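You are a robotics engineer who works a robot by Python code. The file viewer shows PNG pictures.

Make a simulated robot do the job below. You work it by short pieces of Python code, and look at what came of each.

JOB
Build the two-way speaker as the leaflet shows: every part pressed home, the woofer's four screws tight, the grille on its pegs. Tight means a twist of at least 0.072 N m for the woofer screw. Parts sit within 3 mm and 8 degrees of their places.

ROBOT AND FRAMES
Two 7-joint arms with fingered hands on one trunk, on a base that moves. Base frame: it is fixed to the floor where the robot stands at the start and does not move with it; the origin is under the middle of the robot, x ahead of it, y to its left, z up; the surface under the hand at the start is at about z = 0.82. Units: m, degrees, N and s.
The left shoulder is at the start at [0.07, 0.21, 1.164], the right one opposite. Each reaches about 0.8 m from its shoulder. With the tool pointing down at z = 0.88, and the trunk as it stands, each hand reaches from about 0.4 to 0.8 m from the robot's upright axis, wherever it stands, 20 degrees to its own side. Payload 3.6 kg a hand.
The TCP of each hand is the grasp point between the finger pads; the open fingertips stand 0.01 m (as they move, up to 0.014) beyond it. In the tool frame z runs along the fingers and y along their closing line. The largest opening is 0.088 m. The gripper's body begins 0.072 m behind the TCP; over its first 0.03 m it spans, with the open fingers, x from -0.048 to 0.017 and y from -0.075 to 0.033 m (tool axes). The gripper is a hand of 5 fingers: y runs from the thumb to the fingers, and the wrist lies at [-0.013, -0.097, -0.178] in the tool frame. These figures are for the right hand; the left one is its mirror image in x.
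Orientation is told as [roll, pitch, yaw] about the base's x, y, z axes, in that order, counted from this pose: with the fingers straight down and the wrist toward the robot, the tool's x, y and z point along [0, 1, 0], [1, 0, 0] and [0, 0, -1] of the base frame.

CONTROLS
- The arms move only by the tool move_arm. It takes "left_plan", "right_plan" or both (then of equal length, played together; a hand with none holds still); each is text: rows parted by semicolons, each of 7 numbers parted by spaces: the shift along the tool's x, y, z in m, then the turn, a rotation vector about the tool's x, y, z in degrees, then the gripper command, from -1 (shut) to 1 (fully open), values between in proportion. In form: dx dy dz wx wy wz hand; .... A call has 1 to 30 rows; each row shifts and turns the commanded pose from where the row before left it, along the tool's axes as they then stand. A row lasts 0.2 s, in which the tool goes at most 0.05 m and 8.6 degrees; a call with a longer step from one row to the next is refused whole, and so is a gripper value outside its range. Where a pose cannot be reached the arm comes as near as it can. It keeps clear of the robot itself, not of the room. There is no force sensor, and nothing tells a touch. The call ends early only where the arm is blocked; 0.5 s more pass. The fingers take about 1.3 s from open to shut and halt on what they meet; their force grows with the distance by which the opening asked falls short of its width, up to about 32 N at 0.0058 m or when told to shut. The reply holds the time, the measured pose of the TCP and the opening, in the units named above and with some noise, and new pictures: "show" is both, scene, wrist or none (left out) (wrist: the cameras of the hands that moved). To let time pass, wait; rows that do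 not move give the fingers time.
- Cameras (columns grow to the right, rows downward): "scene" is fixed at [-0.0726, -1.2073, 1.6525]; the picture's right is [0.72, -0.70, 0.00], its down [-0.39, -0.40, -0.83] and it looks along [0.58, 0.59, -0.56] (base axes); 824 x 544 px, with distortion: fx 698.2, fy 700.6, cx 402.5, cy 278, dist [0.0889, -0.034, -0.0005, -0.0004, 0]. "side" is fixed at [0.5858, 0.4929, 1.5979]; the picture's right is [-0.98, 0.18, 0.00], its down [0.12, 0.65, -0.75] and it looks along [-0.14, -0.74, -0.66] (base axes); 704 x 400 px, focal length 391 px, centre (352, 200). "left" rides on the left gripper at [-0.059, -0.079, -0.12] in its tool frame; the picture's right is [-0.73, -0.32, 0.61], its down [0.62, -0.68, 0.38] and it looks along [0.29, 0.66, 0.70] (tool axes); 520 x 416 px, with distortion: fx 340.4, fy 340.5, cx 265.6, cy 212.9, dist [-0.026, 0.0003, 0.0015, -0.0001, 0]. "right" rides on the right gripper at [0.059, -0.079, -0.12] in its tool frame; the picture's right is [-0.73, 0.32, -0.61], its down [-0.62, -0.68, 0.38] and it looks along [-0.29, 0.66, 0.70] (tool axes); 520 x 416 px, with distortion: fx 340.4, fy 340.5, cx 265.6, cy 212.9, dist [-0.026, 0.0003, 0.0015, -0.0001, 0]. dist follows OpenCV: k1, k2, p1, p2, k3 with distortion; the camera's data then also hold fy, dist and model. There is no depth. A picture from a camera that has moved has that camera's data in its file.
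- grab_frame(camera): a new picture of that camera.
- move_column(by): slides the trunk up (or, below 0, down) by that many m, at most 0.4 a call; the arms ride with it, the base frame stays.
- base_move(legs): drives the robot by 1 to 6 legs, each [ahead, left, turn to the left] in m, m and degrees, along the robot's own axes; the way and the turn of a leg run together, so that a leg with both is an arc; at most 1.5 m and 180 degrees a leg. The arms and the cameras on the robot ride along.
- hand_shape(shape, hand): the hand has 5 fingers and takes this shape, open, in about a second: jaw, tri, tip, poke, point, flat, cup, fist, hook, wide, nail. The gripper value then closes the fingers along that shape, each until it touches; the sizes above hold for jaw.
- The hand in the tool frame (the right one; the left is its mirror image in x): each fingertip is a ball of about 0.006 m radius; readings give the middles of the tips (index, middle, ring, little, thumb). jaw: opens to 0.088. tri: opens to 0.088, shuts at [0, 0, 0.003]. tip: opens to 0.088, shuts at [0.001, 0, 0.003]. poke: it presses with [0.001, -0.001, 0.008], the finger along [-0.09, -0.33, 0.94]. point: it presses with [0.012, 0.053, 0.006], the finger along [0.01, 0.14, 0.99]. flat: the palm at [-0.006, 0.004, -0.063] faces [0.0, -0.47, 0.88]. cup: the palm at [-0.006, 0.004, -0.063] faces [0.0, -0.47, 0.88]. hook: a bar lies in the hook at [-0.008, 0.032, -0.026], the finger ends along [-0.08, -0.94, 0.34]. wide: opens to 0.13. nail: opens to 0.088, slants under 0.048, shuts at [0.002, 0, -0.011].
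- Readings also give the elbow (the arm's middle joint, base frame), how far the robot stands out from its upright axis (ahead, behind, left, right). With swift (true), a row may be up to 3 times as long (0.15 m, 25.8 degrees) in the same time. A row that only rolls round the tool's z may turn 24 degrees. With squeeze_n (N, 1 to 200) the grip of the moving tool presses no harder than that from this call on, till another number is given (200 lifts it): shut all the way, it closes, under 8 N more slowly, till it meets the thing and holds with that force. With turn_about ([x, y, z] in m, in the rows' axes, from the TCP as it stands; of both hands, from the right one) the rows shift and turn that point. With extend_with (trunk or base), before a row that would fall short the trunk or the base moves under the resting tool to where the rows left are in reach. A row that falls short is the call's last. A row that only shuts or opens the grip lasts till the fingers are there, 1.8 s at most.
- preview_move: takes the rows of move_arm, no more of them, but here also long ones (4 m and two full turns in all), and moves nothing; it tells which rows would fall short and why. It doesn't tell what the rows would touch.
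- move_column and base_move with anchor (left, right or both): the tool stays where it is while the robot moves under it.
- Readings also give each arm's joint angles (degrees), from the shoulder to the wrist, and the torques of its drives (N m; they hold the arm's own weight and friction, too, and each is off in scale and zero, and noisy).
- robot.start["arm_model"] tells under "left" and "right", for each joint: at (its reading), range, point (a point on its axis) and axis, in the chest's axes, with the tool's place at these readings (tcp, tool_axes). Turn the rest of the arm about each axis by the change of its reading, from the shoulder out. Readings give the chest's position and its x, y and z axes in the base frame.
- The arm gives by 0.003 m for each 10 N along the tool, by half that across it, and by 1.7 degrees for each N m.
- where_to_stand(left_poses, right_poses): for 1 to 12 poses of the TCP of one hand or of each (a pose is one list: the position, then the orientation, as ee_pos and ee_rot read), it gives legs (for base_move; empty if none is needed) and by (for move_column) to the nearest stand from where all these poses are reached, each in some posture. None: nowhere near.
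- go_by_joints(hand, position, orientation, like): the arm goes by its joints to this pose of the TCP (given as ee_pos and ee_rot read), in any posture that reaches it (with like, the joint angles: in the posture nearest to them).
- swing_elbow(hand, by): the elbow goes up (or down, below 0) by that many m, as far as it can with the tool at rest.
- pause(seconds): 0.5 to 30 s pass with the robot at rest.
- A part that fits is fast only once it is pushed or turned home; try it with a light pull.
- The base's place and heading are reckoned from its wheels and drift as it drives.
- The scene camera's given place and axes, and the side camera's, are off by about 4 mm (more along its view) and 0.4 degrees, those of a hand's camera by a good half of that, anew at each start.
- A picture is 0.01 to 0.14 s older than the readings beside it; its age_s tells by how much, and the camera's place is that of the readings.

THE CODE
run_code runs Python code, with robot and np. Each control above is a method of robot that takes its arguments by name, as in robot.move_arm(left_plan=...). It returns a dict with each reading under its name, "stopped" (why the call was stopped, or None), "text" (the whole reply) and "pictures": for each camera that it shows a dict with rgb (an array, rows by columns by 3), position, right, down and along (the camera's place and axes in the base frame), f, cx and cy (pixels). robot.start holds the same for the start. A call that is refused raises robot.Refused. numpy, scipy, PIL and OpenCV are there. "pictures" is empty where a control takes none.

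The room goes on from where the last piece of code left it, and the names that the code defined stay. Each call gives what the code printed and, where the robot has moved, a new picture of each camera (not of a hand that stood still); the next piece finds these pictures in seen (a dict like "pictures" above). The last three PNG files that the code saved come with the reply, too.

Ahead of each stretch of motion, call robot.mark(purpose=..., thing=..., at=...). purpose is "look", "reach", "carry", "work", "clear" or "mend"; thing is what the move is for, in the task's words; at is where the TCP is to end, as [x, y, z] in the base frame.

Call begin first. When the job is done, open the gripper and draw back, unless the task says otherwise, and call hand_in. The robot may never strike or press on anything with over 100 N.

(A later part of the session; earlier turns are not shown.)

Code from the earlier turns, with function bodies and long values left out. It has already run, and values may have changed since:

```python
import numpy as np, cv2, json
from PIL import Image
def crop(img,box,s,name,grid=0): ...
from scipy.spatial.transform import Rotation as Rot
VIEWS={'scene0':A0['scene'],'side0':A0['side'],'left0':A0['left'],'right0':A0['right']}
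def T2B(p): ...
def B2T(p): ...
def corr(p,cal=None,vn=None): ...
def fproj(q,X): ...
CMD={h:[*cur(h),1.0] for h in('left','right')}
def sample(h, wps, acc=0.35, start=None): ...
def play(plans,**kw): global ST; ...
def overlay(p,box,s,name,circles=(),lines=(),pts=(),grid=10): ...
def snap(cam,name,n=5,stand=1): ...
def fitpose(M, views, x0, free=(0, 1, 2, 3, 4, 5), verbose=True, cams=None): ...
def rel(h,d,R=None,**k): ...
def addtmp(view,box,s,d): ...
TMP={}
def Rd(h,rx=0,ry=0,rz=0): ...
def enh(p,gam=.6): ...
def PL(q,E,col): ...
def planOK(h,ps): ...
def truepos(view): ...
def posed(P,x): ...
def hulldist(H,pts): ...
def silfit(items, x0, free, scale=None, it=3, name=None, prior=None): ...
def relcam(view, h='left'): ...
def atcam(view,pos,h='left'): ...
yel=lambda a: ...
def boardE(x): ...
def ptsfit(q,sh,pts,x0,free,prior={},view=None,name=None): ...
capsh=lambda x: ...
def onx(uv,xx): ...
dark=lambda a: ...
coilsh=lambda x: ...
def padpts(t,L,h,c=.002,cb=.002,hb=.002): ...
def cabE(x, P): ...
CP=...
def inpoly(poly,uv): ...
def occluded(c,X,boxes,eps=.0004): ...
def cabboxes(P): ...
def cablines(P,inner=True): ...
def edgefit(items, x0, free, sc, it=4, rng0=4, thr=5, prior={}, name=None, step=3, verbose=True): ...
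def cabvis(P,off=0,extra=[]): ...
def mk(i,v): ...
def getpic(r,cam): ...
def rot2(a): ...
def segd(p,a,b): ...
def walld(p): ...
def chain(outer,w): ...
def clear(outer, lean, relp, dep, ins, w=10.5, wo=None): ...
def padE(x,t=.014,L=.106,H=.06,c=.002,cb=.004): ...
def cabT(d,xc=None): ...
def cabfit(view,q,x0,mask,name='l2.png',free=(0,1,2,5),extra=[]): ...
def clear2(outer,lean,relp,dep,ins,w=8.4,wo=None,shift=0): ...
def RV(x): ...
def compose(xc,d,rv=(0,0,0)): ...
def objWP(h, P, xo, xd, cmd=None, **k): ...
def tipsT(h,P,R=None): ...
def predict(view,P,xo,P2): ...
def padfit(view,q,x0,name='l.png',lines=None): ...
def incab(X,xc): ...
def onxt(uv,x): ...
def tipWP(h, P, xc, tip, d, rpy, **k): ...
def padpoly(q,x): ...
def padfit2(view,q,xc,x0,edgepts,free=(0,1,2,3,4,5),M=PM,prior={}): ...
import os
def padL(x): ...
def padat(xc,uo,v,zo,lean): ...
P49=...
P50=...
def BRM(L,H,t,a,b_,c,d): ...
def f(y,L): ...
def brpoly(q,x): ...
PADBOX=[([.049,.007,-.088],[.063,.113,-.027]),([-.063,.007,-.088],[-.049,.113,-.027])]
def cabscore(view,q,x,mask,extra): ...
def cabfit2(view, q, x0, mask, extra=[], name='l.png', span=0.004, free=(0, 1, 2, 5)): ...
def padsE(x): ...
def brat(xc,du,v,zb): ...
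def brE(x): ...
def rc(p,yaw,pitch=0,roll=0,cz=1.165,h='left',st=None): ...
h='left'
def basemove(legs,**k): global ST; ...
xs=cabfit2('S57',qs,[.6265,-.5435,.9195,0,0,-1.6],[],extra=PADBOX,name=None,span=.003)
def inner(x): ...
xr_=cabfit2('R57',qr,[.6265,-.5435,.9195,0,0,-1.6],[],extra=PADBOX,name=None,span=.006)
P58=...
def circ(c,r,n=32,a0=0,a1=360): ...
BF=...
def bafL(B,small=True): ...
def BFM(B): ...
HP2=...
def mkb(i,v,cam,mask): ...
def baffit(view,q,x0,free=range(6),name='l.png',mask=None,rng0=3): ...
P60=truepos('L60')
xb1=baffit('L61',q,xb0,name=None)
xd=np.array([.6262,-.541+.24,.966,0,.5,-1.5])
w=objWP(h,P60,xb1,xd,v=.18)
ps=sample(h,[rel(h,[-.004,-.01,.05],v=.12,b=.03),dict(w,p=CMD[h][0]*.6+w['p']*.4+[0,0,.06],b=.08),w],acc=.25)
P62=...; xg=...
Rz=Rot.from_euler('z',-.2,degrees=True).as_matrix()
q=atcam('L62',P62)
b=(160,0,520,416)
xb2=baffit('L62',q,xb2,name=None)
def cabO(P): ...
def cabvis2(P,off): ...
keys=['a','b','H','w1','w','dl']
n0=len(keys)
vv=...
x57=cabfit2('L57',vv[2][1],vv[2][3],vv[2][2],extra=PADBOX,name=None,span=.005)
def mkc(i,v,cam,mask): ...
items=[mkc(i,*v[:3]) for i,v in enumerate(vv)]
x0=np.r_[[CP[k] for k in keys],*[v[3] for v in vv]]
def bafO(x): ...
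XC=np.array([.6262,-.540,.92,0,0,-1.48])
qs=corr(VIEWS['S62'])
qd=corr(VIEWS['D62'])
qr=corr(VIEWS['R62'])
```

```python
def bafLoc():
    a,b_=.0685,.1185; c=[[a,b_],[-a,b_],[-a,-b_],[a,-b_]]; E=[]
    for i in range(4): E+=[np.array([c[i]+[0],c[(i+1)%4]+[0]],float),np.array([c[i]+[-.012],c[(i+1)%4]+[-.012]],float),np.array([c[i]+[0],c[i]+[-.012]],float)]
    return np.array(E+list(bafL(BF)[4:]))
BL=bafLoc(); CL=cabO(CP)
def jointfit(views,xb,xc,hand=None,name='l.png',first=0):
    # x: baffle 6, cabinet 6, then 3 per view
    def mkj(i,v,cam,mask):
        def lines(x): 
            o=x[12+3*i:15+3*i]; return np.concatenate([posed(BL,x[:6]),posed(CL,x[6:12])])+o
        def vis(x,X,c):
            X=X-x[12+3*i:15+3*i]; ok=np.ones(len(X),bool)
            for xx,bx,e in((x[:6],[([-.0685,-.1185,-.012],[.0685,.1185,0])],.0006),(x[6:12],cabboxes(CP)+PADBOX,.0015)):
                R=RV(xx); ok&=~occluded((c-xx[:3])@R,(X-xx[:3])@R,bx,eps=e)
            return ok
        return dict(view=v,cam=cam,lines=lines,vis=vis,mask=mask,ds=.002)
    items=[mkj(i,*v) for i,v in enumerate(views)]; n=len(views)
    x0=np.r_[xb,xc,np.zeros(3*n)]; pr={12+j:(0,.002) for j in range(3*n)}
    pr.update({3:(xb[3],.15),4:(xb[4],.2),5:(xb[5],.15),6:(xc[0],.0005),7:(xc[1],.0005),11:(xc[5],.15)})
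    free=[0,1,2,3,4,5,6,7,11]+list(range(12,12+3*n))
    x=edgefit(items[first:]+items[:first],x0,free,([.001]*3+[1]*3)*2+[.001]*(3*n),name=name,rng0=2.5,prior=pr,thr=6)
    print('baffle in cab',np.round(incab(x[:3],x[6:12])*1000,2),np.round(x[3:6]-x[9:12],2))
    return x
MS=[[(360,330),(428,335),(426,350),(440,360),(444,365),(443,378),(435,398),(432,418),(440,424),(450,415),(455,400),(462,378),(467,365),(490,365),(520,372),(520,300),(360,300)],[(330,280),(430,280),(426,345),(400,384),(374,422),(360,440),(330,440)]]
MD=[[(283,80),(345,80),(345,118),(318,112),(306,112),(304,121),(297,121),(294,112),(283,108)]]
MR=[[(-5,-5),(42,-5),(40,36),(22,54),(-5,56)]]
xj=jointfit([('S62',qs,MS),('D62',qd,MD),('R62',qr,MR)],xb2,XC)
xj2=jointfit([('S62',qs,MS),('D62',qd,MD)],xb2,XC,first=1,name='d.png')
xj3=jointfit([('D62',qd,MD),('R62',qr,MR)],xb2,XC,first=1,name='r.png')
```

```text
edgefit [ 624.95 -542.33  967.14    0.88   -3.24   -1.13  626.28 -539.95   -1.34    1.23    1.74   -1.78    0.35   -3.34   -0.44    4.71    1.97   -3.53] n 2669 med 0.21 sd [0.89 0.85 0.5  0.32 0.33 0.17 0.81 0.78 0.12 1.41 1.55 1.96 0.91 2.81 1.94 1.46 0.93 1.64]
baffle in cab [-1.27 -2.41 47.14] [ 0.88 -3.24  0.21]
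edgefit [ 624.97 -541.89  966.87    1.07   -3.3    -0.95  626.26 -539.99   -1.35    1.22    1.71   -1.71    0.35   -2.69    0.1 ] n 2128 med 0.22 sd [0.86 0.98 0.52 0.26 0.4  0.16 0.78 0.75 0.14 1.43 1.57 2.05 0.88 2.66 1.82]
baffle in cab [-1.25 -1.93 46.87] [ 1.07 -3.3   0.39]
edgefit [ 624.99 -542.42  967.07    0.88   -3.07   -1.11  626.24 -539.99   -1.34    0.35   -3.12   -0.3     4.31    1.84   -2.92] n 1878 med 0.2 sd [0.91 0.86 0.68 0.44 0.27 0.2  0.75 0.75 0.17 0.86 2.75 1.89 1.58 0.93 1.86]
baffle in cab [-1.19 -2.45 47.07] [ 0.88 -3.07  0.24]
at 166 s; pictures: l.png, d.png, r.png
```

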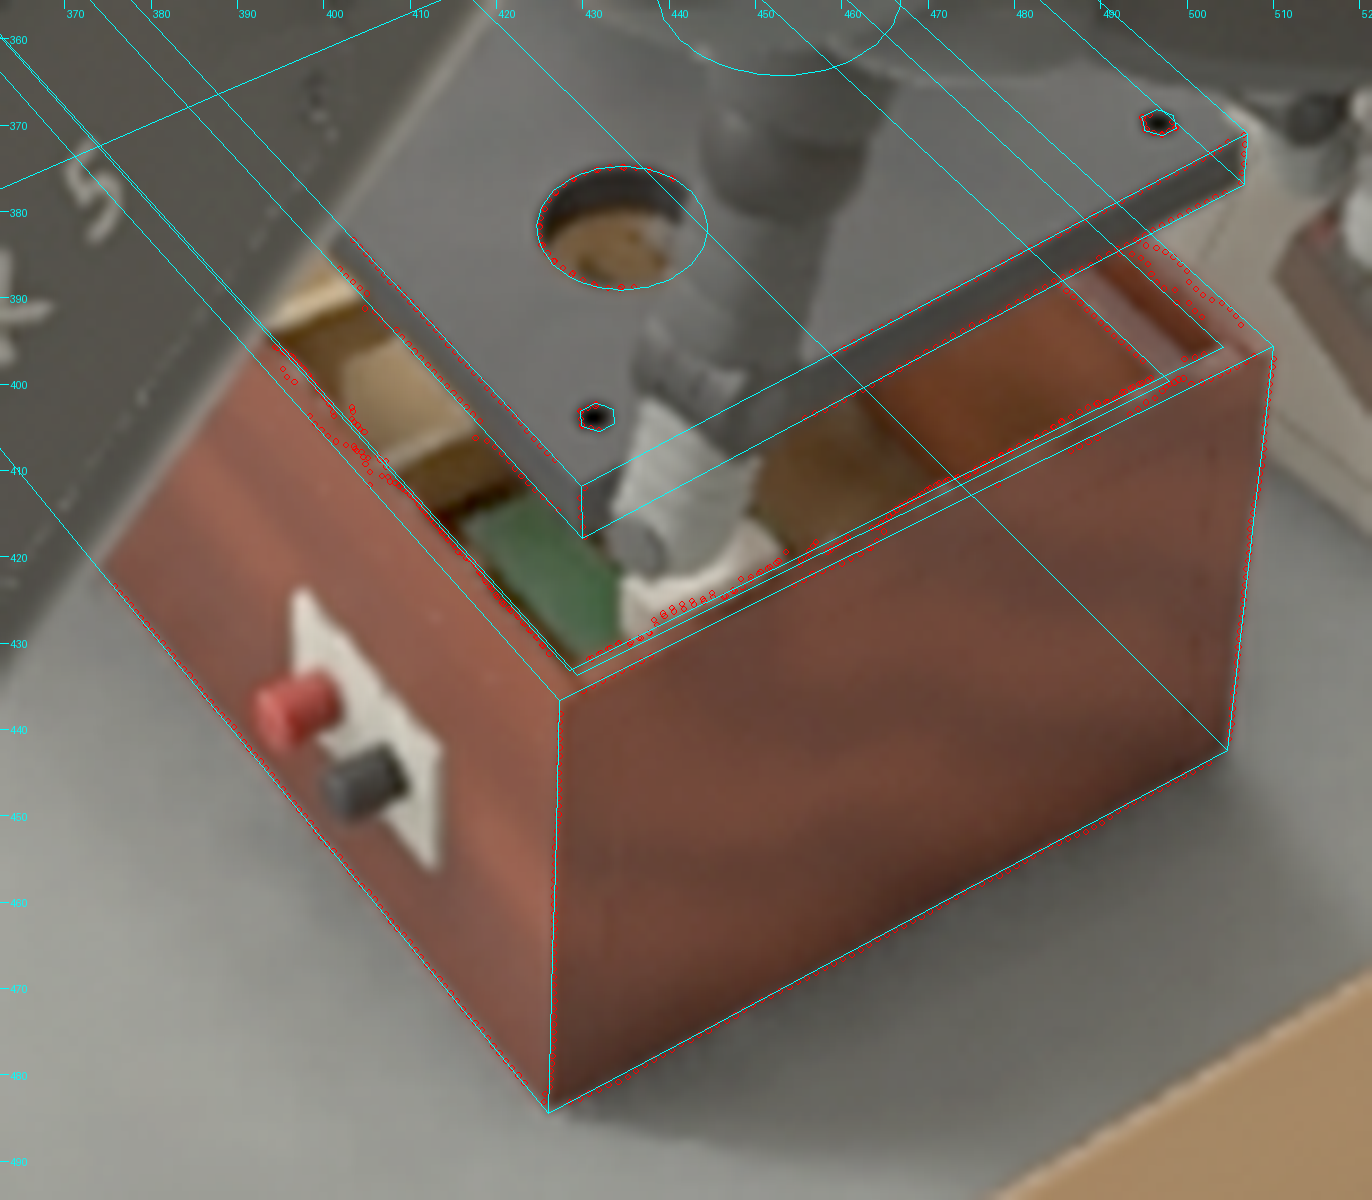

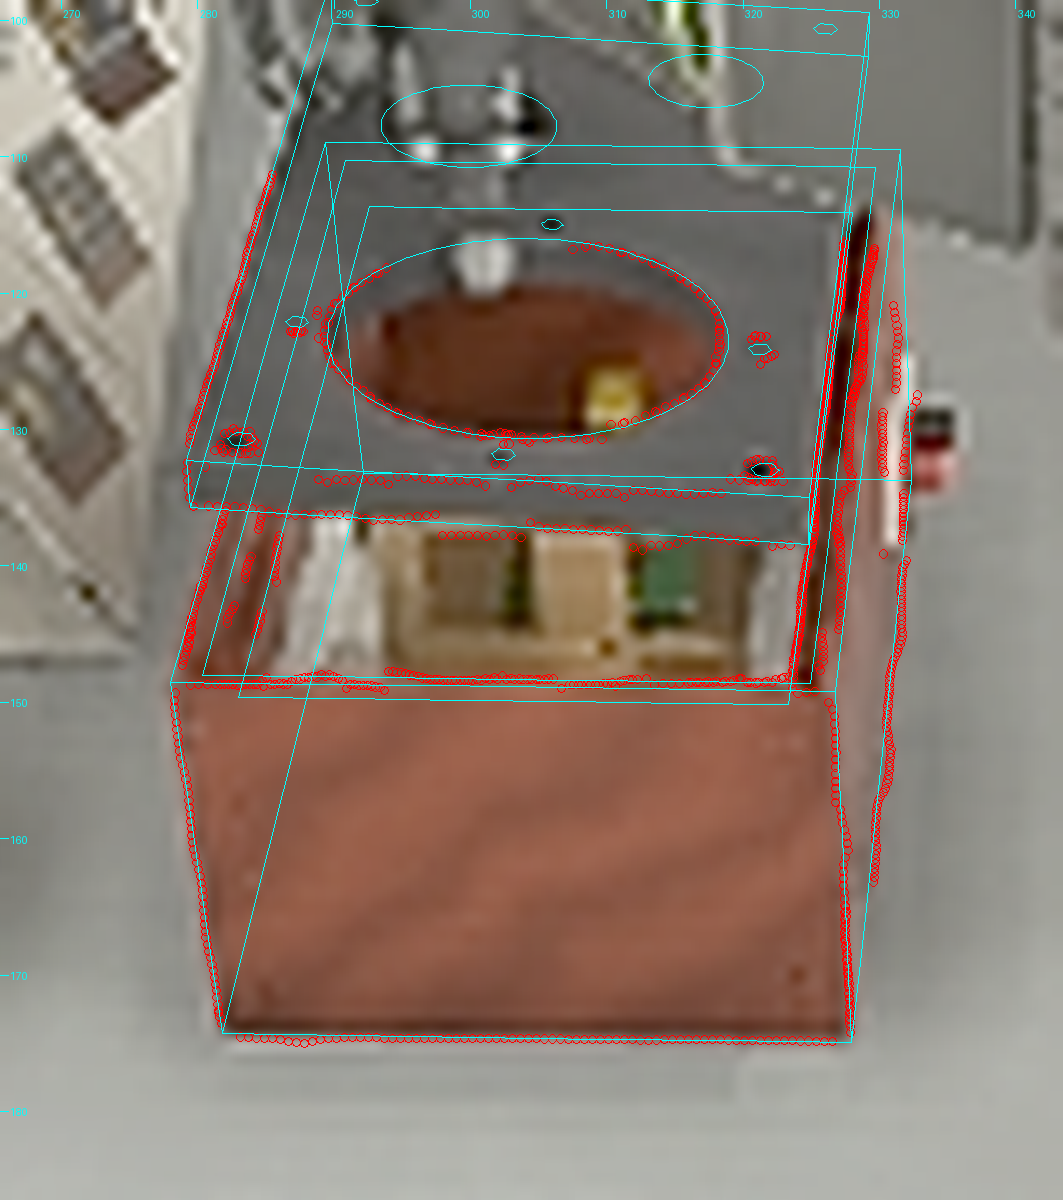

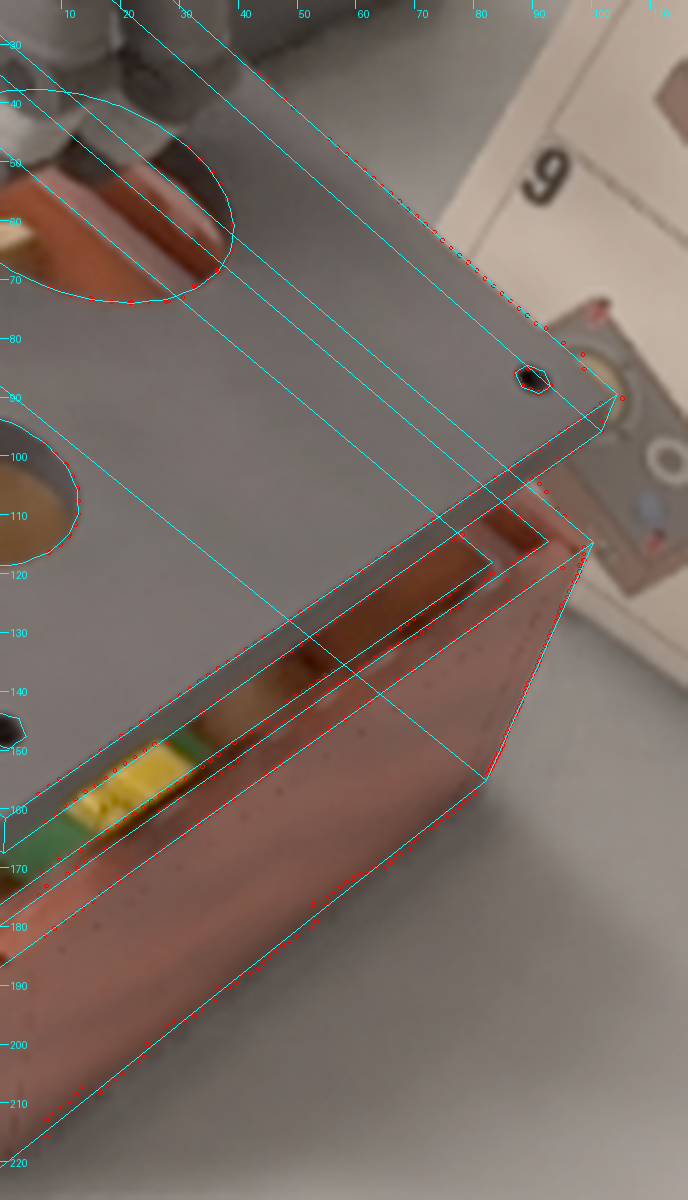

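```python
xbj=xj[:6].copy(); xcj=xj[6:12].copy(); Pj=P62+(xbj[:3]-xb2[:3])
w=objWP(h,Pj,xbj,compose(xcj,[0,0,.016],[0,.5,0]),v=.05); ps=sample(h,[w],acc=.2)
print(np.round(B2T(w['p']-CMD[h][0])*1000,1),planOK(h,ps))
play({h:ps})
def look(n,cams=('left','scene','side','right')):
    for c,k in(('left','L'),('scene','S'),('side','D'),('right','R')):
        if c in cams: snap(c,k+str(n))
look(63); P63=truepos('L63'); q=atcam('L63',P63)
xg=predict('L62',P62,xb2,P63); xb3=baffit('L63',q,xg,name=None,rng0=5); xb3=baffit('L63',q,xb3,name='l2.png')
MD=[[(283,80),(345,80),(345,124),(318,119),(306,119),(304,128),(297,128),(294,119),(283,115)]]; MR=[[(-5,-5),(42,-5),(40,50),(22,70),(-5,72)]]
xj=jointfit([('S63',corr(VIEWS['S63']),MS),('D63',corr(VIEWS['D63']),MD),('R63',corr(VIEWS['R63']),MR)],xb3+np.r_[xbj[:3]-xb2[:3],0,0,0],XC)
```

```text
[  1.2   2.3 -32.2] True
TEXT: ["left joints allow a turn about the tool's z of: [10.0, -110.0]"]
left t 167.9 T [ 0.6469 -0.5463  0.9331] rpy [ -9.1   0.1 -77.8] err mm [-0.8  2.3  0.6] deg [-0.2 -0.5  0.2] w 0.0225 chest 1.163 
   q [85.4, -0.1, -93.4, 49.3, 117.3, -57.3, -35.7] 
   tq [22.19, -1.24, 4.25, 0.34, 0.46, 0.56, 0.21] stopped None
L63 tool by cam pose [ 0.6457 -0.5479  0.9341] minus cmd [-2.   0.7  1.7] [-0.11 -0.43  0.14]
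R63 tool by cam pose [ 0.4899 -0.8263  1.168 ] minus cmd [3.3 2.6 0.7] [-0.04  0.04  0.05]
edgefit [ 628.07 -538.72  935.3     0.21    0.66   -1.26] n 354 med 0.16 sd [0.09 0.21 0.2  0.1  0.16 0.08]
edgefit [ 628.07 -538.72  935.3     0.21    0.66   -1.26] n 354 med 0.16 sd [0.09 0.21 0.2  0.1  0.16 0.08]
edgefit [ 626.96 -539.36  936.31   -0.08    0.01   -1.26  626.3  -539.95   -1.36    1.61    2.13   -2.96    0.56   -4.22   -1.63    2.7     1.78   -1.66] n 2608 med 0.2 sd [0.94 0.86 0.48 0.29 0.29 0.14 0.88 0.78 0.12 1.44 1.53 1.91 1.02 3.11 2.16 1.76 0.99 2.02]
baffle in cab [ 0.64  0.61 16.31] [-0.08  0.01  0.1 ]
at 168 s; pictures: scene, left, side, l2.png, l.png
```

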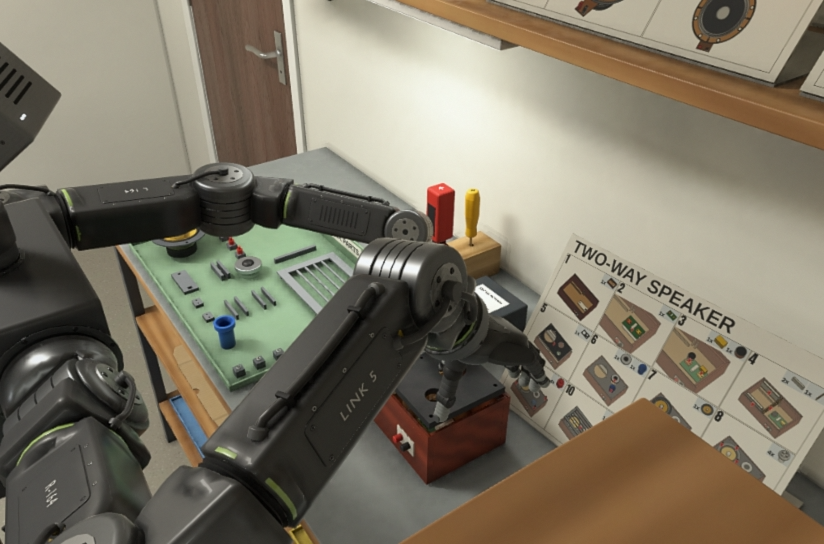

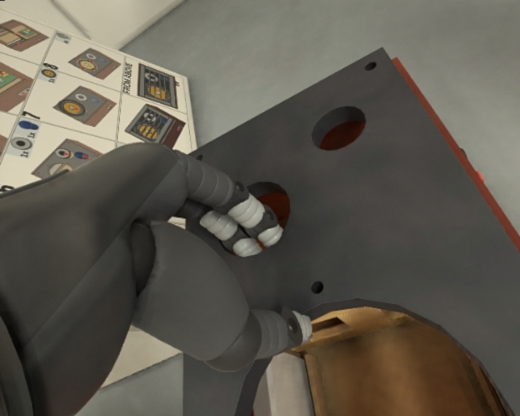

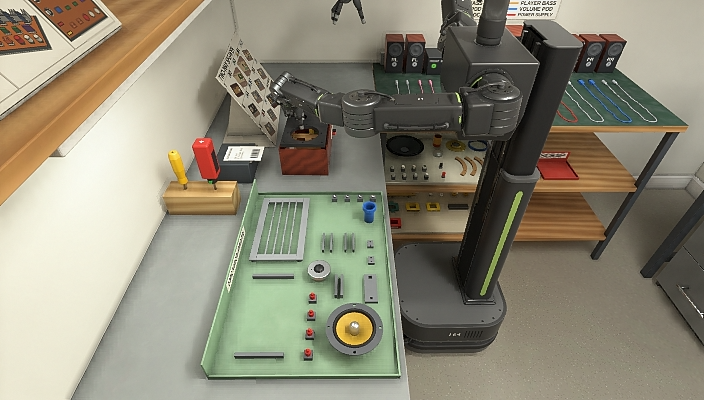

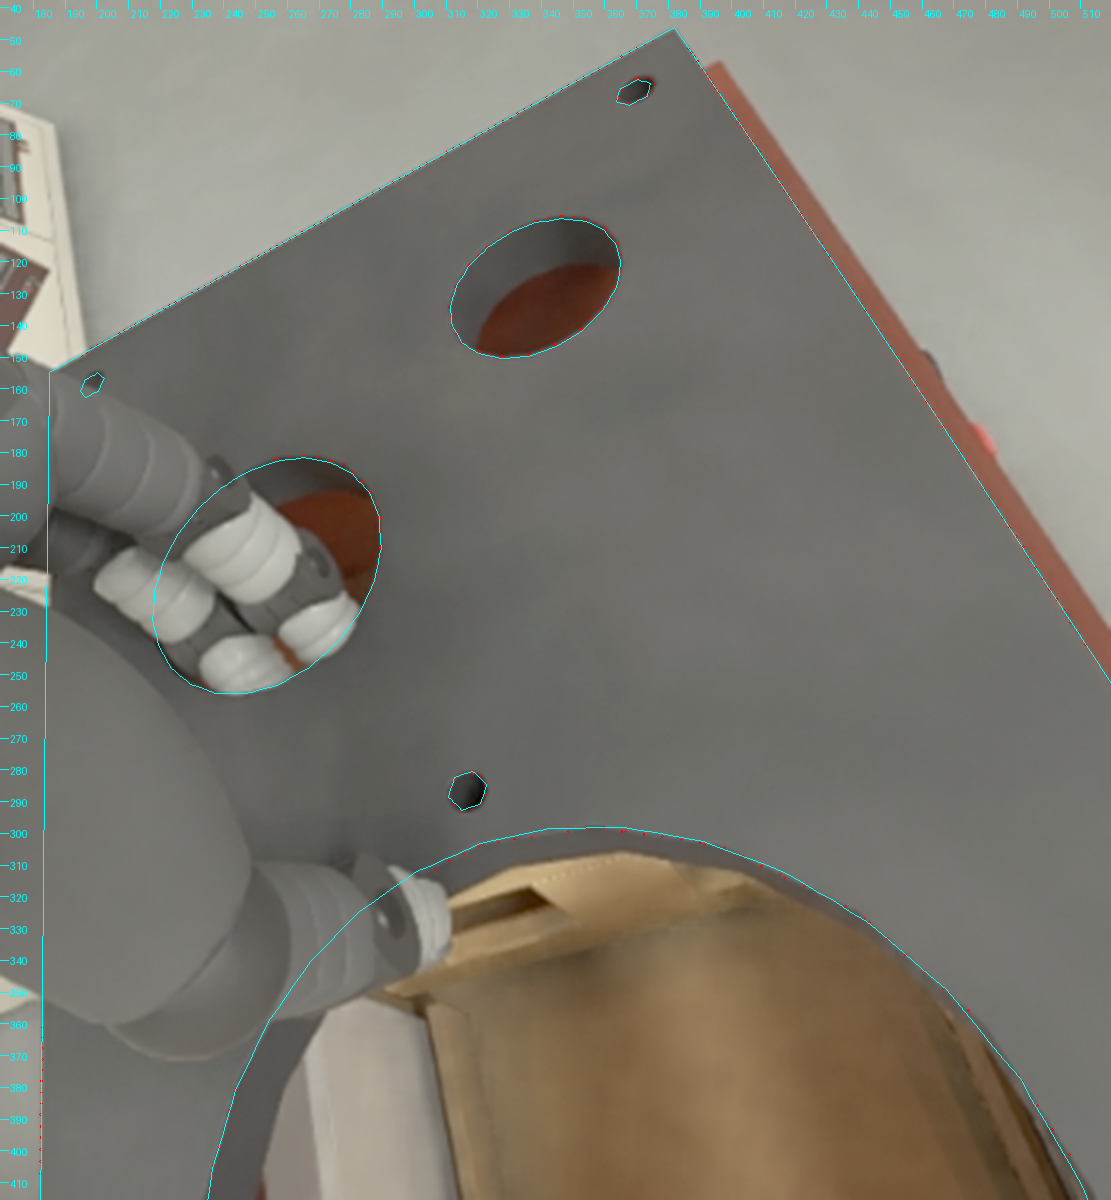

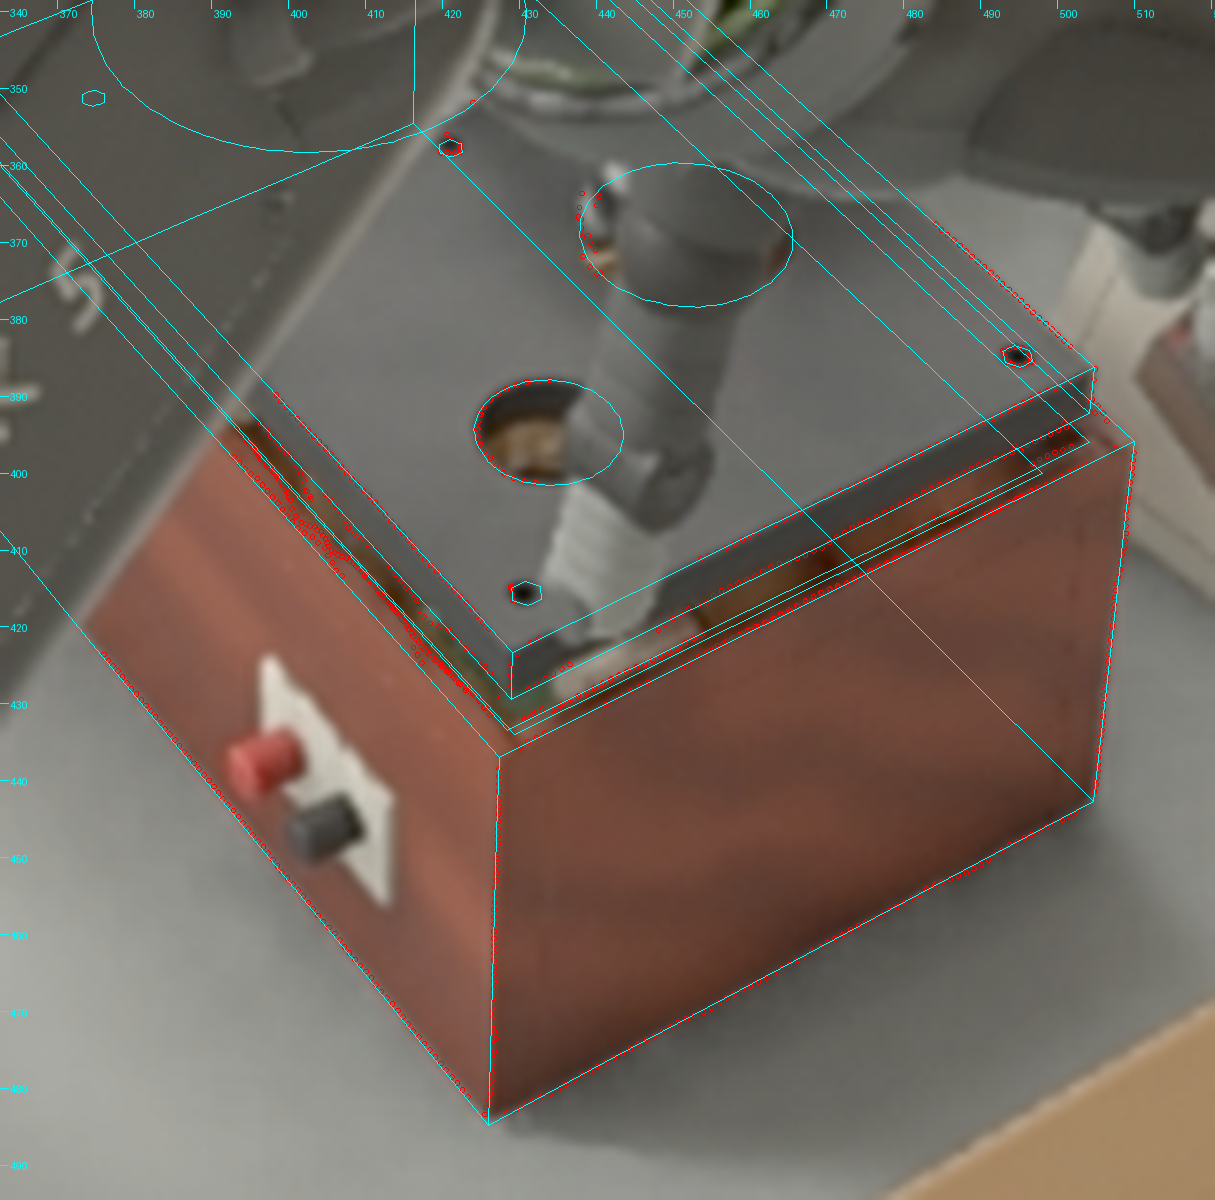

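```python
robot.mark(purpose='work',thing='baffle',at=(CMD[h][0]-[0,0,.017]).tolist())
ps=sample(h,[rel(h,[-.0005,-.0005,-.002],v=.015,b=.001),rel(h,[-.0005,-.0005,-.0115],v=.02)],acc=.15)
play({h:ps})
look(64); P64=truepos('L64'); q=atcam('L64',P64)
xg=predict('L63',P63,xb3,P64); xb4=baffit('L64',q,xg,name=None,rng0=5); xb4=baffit('L64',q,xb4,name='l2.png')
MD=[[(283,80),(345,80),(345,127),(318,122),(306,122),(304,131),(297,131),(294,122),(283,118)]]; MR=[[(-5,-5),(42,-5),(40,55),(22,76),(-5,78)]]
xj=jointfit([('S64',corr(VIEWS['S64']),MS),('D64',corr(VIEWS['D64']),MD),('R64',corr(VIEWS['R64']),MR)],xb4+np.r_[xj[:3]-xb3[:3],0,0,0],XC,name=None)
crop(enh(VIEWS['S64'],.6),(370,340,520,490),8,'s.png')
```

```text
TEXT: ["left joints allow a turn about the tool's z of: [10.0, -110.0]"]
left t 169.2 T [ 0.6467 -0.5471  0.9225] rpy [ -9.4   0.6 -78. ] err mm [-0.6  2.   1.5] deg [ 0.2 -0.1  0. ] w 0.0225 chest 1.163 
   q [84.3, -0.5, -93.5, 48.5, 116.8, -57.2, -36.2] 
   tq [21.84, -1.51, 4.41, 0.14, 0.57, 0.13, 0.12] stopped None
L64 tool by cam pose [ 0.6459 -0.5478  0.9227] minus cmd [-1.3  1.3  1.7] [ 0.2  -0.08  0.13]
R64 tool by cam pose [ 0.4899 -0.8265  1.1679] minus cmd [3.3 2.5 0.6] [-0.02  0.04  0.05]
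edgefit [ 628.14 -539.19  924.11   -0.05    0.52   -1.3 ] n 354 med 0.19 sd [0.09 0.22 0.21 0.12 0.18 0.08]
edgefit [ 628.14 -539.19  924.11   -0.05    0.52   -1.3 ] n 354 med 0.19 sd [0.09 0.22 0.21 0.12 0.18 0.08]
edgefit [ 626.59 -539.37  924.9     0.27    0.61   -1.33  626.24 -539.97   -1.37    1.9     2.29   -3.14   -0.5    -0.79    1.32    0.79    0.9     0.73] n 2353 med 0.25 sd [0.89 0.85 0.47 0.3  0.3  0.16 0.75 0.75 0.13 1.3  1.42 1.71 0.94 3.34 2.38 1.7  0.96 2.03]
baffle in cab [0.33 0.6  4.9 ] [0.27 0.61 0.03]
at 169 s; pictures: scene, left, side, l2.png, s.png
```

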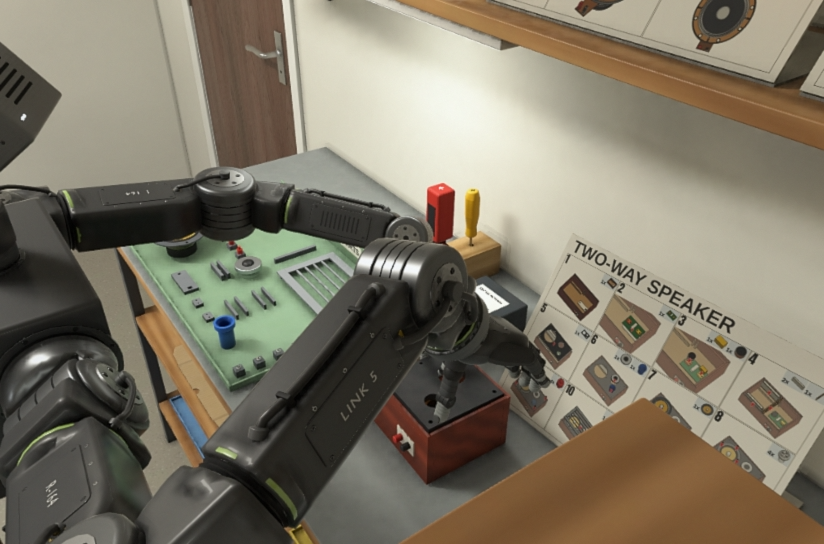

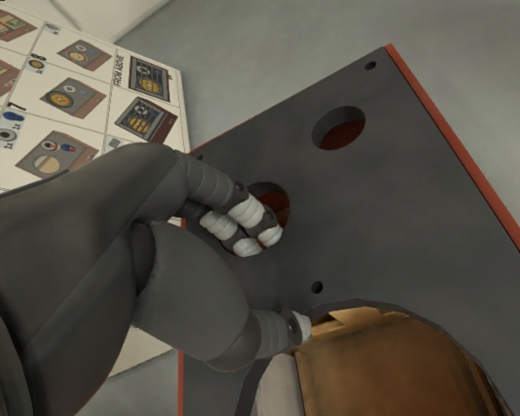

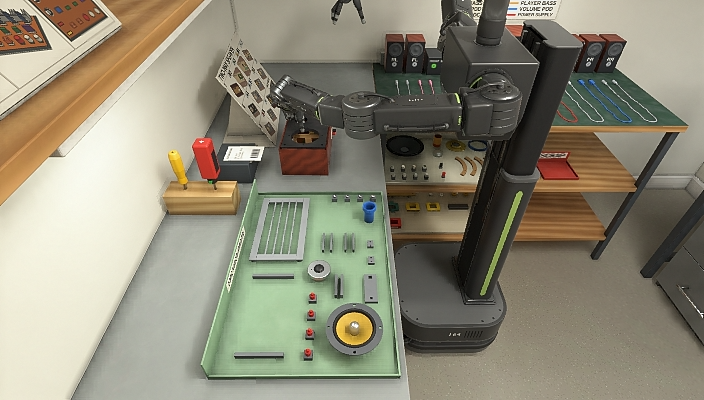

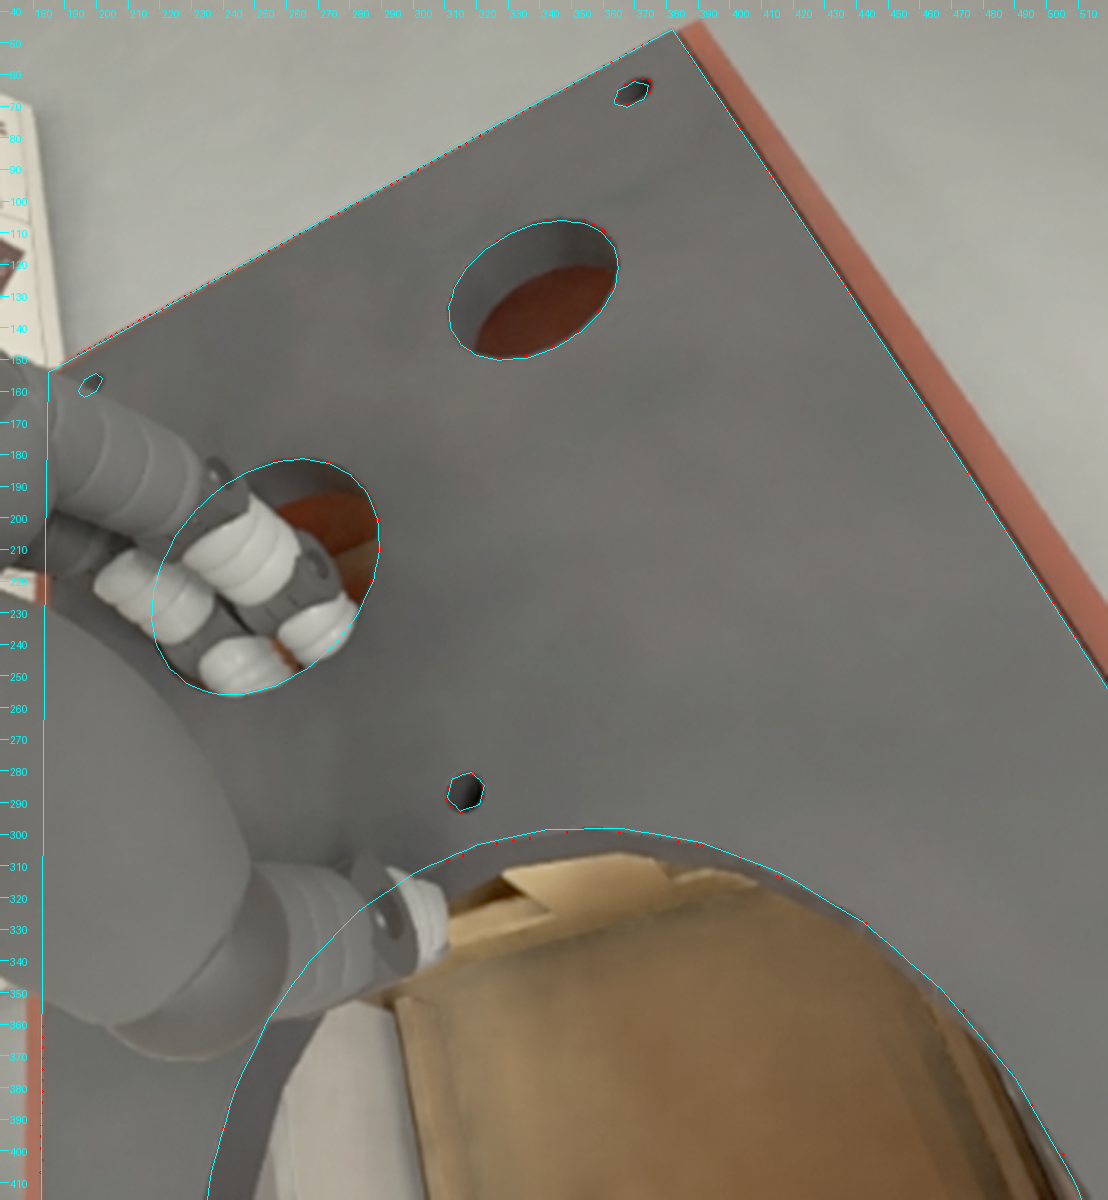

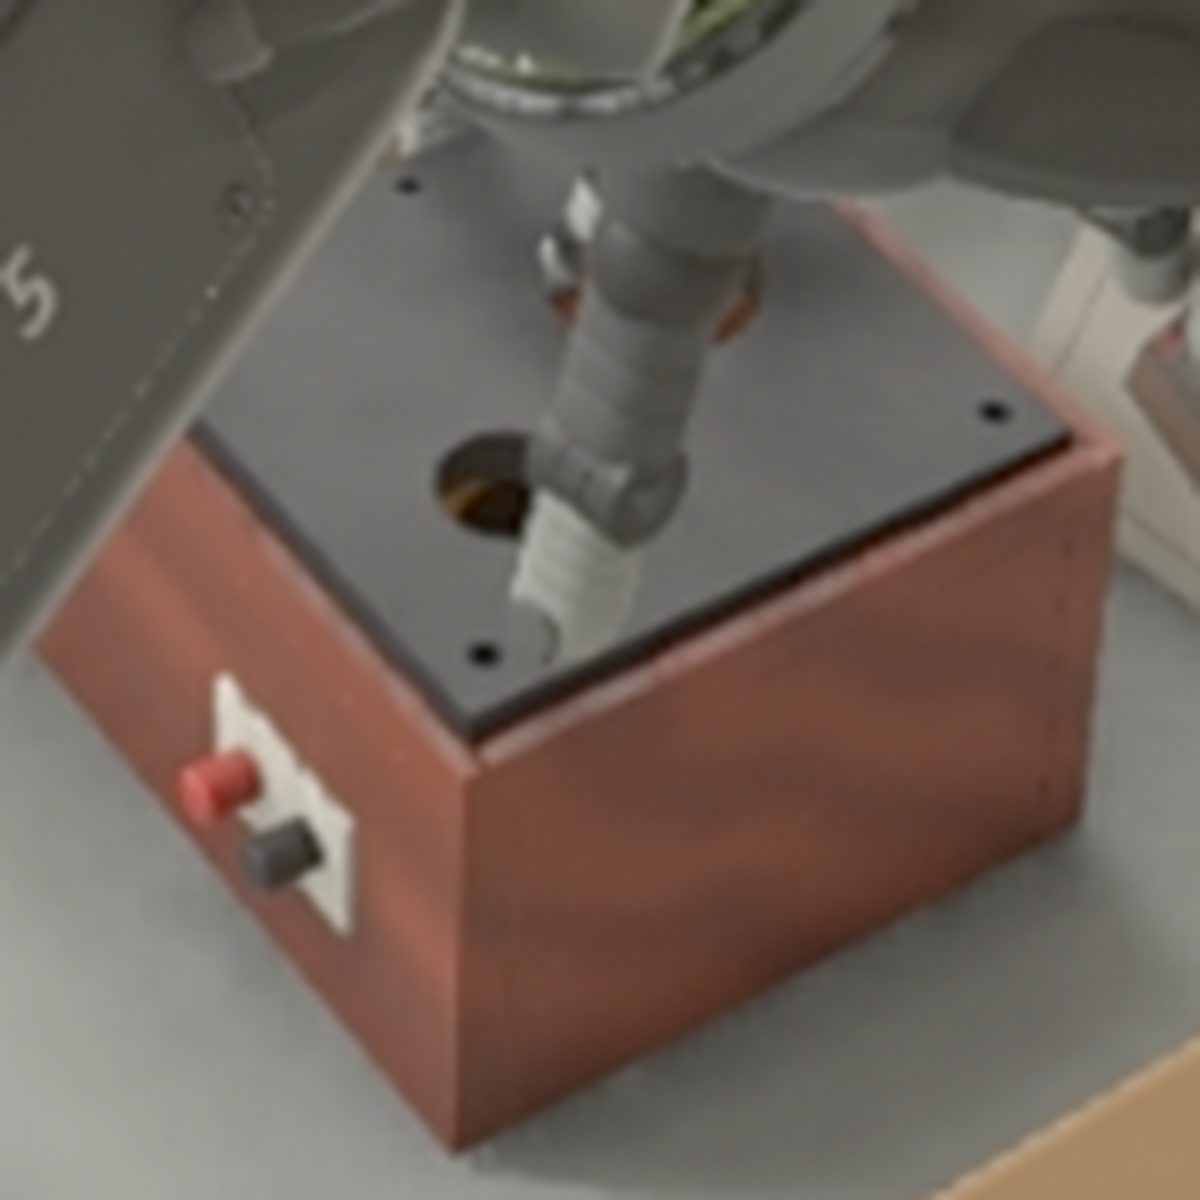

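```python
ps=sample(h,[rel(h,[0,-.0003,-.012],Rd(h,ry=-2.5),v=.015)],acc=.15)
play({h:ps})
look(65); P65=truepos('L65'); q=atcam('L65',P65)
xj=jointfit([('S65',corr(VIEWS['S65']),MS),('D65',corr(VIEWS['D65']),MD),('R65',corr(VIEWS['R65']),MR)],XC+[0,0,.0005,0,0,0],XC,name=None)
crop(enh(VIEWS['S65'],.6),(370,340,520,490),8,'s.png'); crop(enh(VIEWS['L65'],.6),(160,0,520,416),3,'l.png')
```

```text
TEXT: ["left joints allow a turn about the tool's z of: [20.0, -110.0]"]
left t 170.3 T [ 0.646  -0.5472  0.9161] rpy [ -7.2  -0.3 -78.1] err mm [-1.2  2.1  7.1] deg [-0.2  0.1 -0.1] w 0.0226 chest 1.163 
   q [83.7, 0.4, -93.9, 50.7, 115.0, -54.4, -36.2] 
   tq [13.83, -0.41, 1.04, 0.33, -0.42, -0.59, -0.07] stopped None
L65 tool by cam pose [ 0.6454 -0.5498  0.9183] minus cmd [-1.8 -0.4  9.4] [-0.28 -0.06 -0.08]
R65 tool by cam pose [ 0.4879 -0.8267  1.1681] minus cmd [1.3 2.2 0.8] [-0.14 -0.01  0.01]
edgefit [ 626.17 -541.25  918.85   -0.     -1.88   -1.77  626.17 -539.99   -1.26    0.65    0.92   -1.29   -0.45    0.03    1.71   -0.7    -0.44    2.04] n 2241 med 0.3 sd [0.86 0.84 0.57 0.2  0.41 0.26 0.73 0.73 0.13 1.36 1.49 1.86 0.88 2.45 1.82 2.28 1.07 2.88]
baffle in cab [ 0.02 -1.26 -1.15] [-0.   -1.88 -0.52]
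at 170 s; pictures: scene, left, side, s.png, l.png
```

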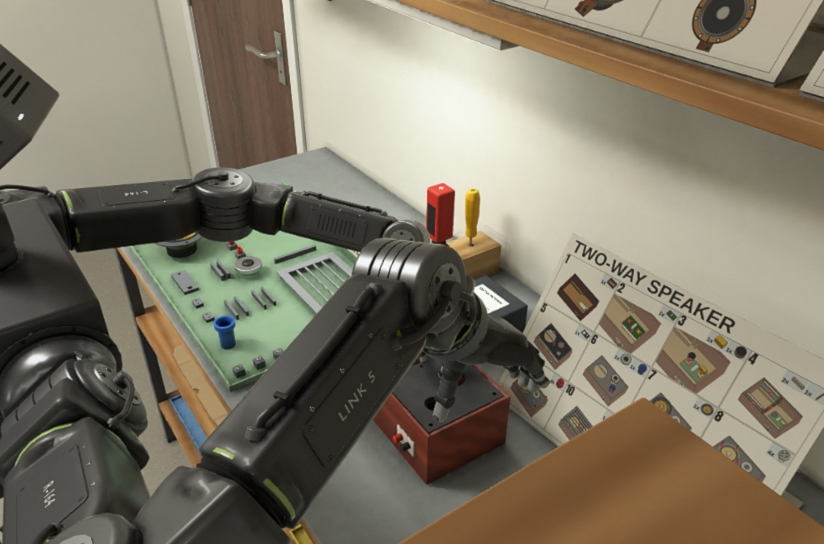

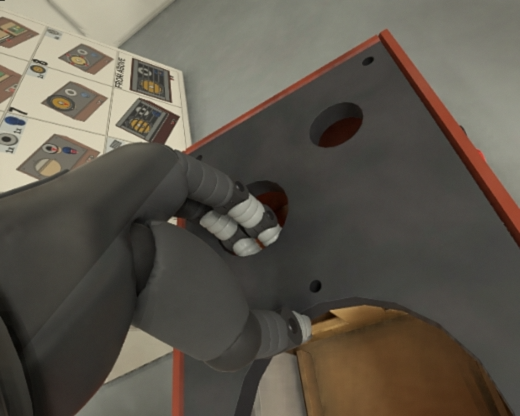

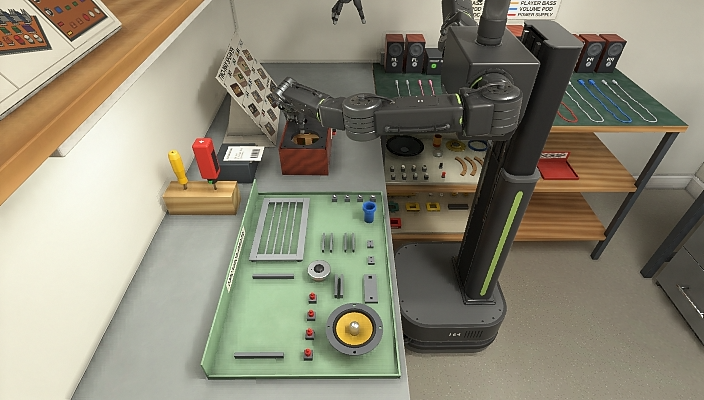

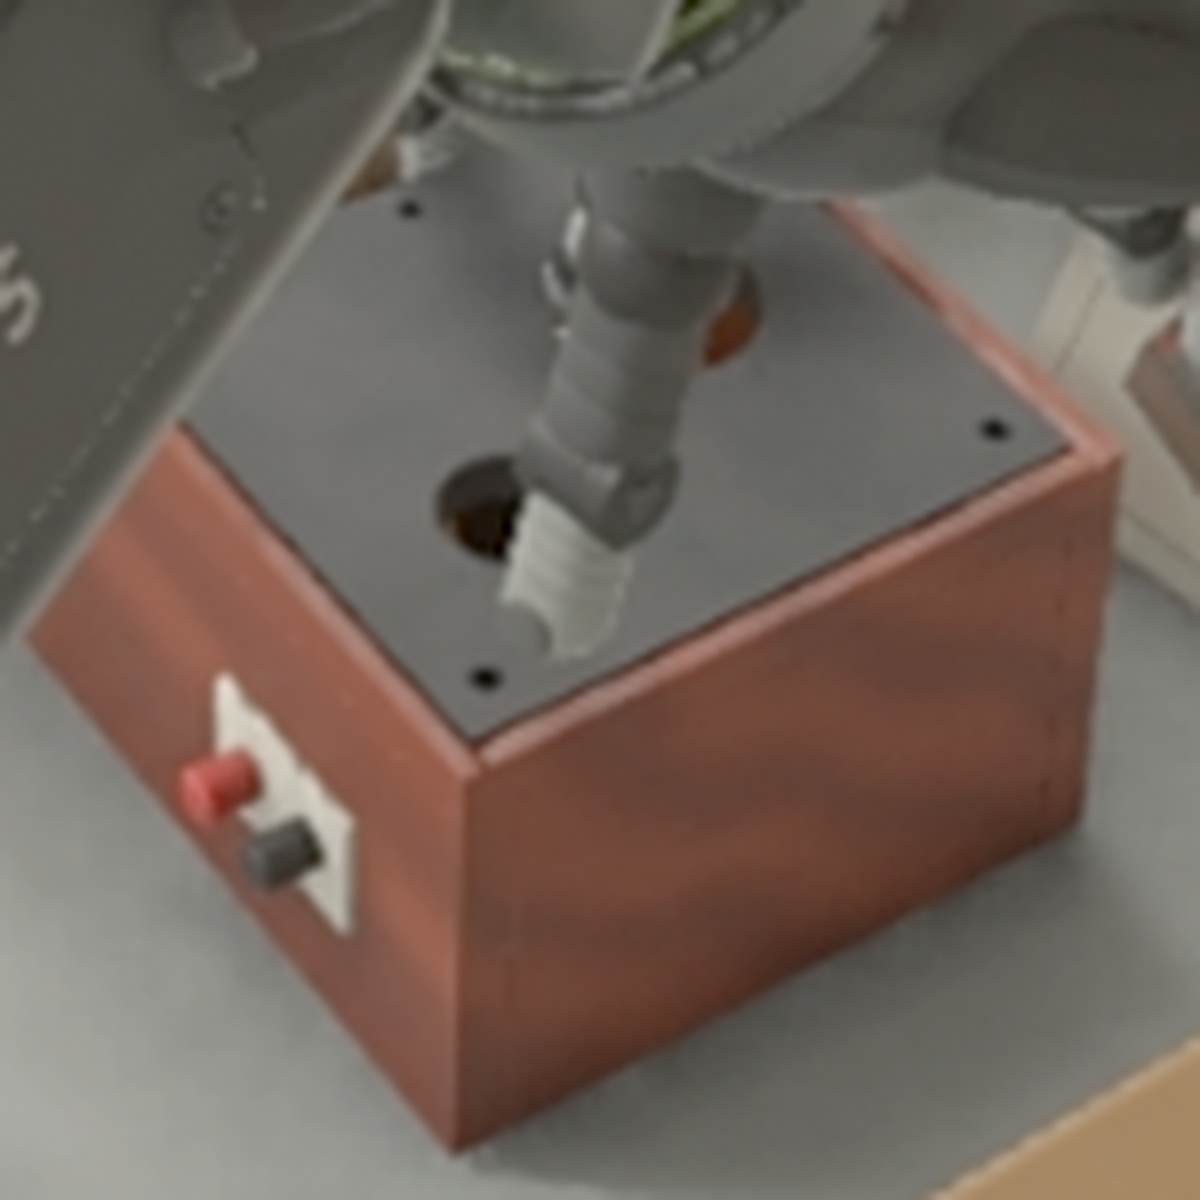

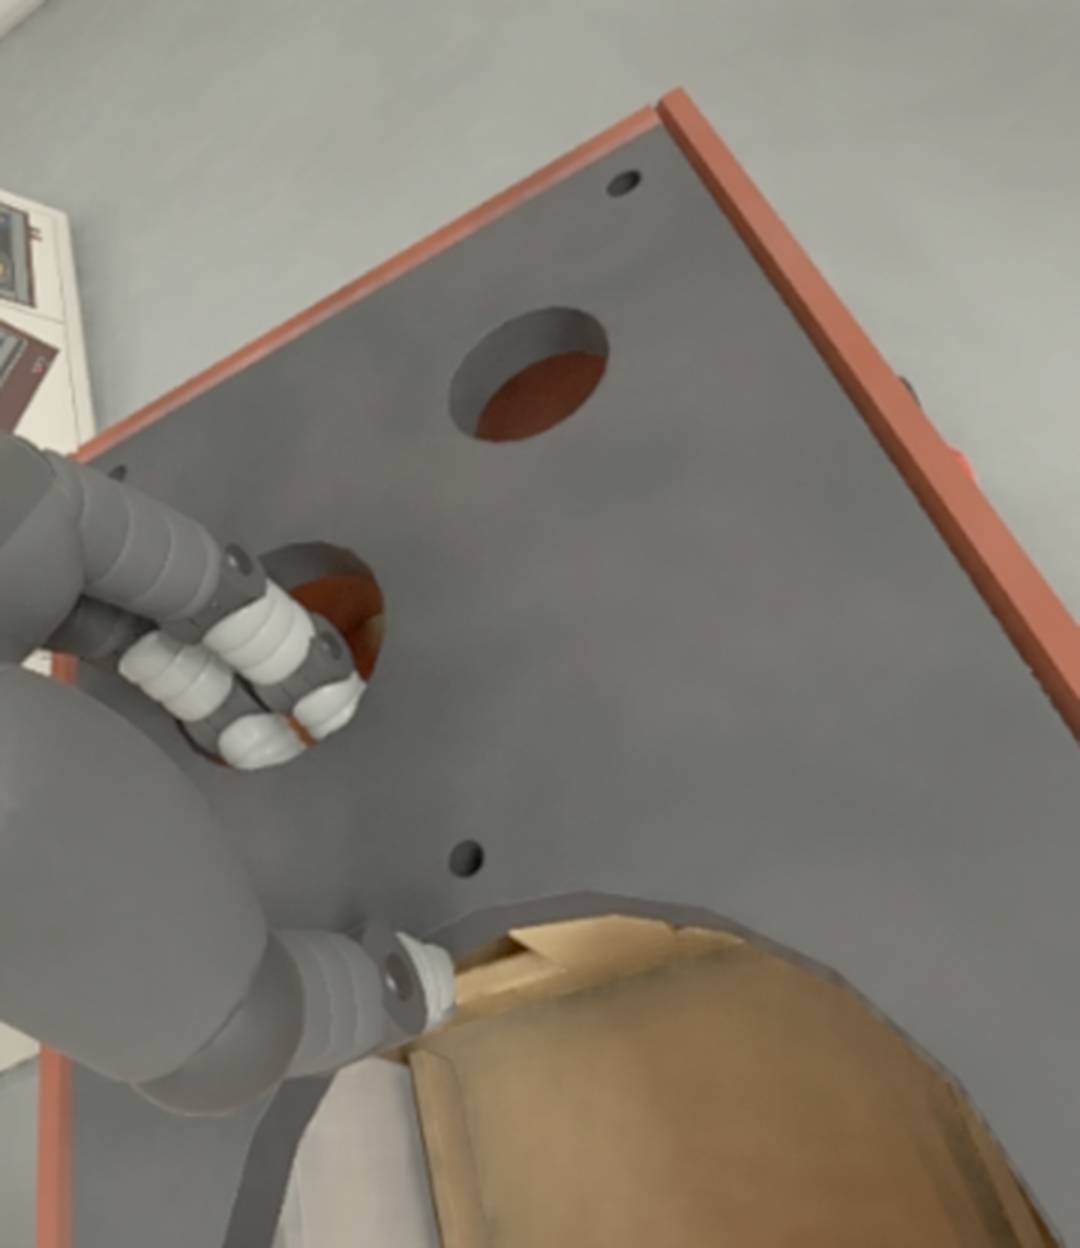

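```python
def circP(c,r,n=72): a=np.linspace(0,2*np.pi,n+1); return np.c_[c[0]+r*np.cos(a),c[1]+r*np.sin(a),np.full(n+1,c[2])]
def ring(q,c,r,col): return (fproj(q,T2B(circP(c,r))),col)
q49=atcam('L49',P49); q50=atcam('L50',P50); q58=atcam('L58',P58+[-.0032,-.0003,.002]); q60=atcam('L60',P60+[-.0032,-.0003,.002])
# top circle of the flange from L49, L50
def circfit(items,x0,free,name=None,prior={}):
    its=[dict(view=v,cam=qq,lines=(lambda x,a0=a0,a1=a1:np.array(circ(x[:3],x[3],48,a0,a1))),mask=m,ds=.001) for v,qq,m,(a0,a1) in items]
    return edgefit(its,x0,free,[.001]*4,name=name,rng0=4,prior=prior)
xt=circfit([('L49',q49,[],(-110,150)),('L50',q50,[],(-100,150))],[.560,-.0097,.851,.026],range(4),prior={2:(.851,.001)})
ims=[]
for v,qq,b in(('L49',q49,(290,150,410,270)),('L50',q50,(270,130,390,250)),('L58',q58,(400,0,520,120)),('L60',q60,(400,0,520,120))):
    c=xt[:3]
    overlay(enh(VIEWS[v],.8),b,5.5,'t.png',lines=[ring(qq,c,xt[3],(255,0,0)),ring(qq,c-[0,0,.005],xt[3],(255,0,0)),ring(qq,[c[0],c[1],.8235],.0205,(0,0,255)),ring(qq,c,.013,(0,255,255))]); ims.append(np.array(Image.open('t.png')))
os.remove('t.png'); Image.fromarray(np.vstack([np.hstack(ims[:2]),np.hstack(ims[2:])])).save('l.png')
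crop(enh(VIEWS['S57'],.8),(200,245,290,365),10,'s.png',10)
```

```text
edgefit [559.7   -9.42 850.69  26.78] n 289 med 0.29 sd [1.3  0.27 1.62 0.29]
at 170 s; pictures: l.png, s.png
```

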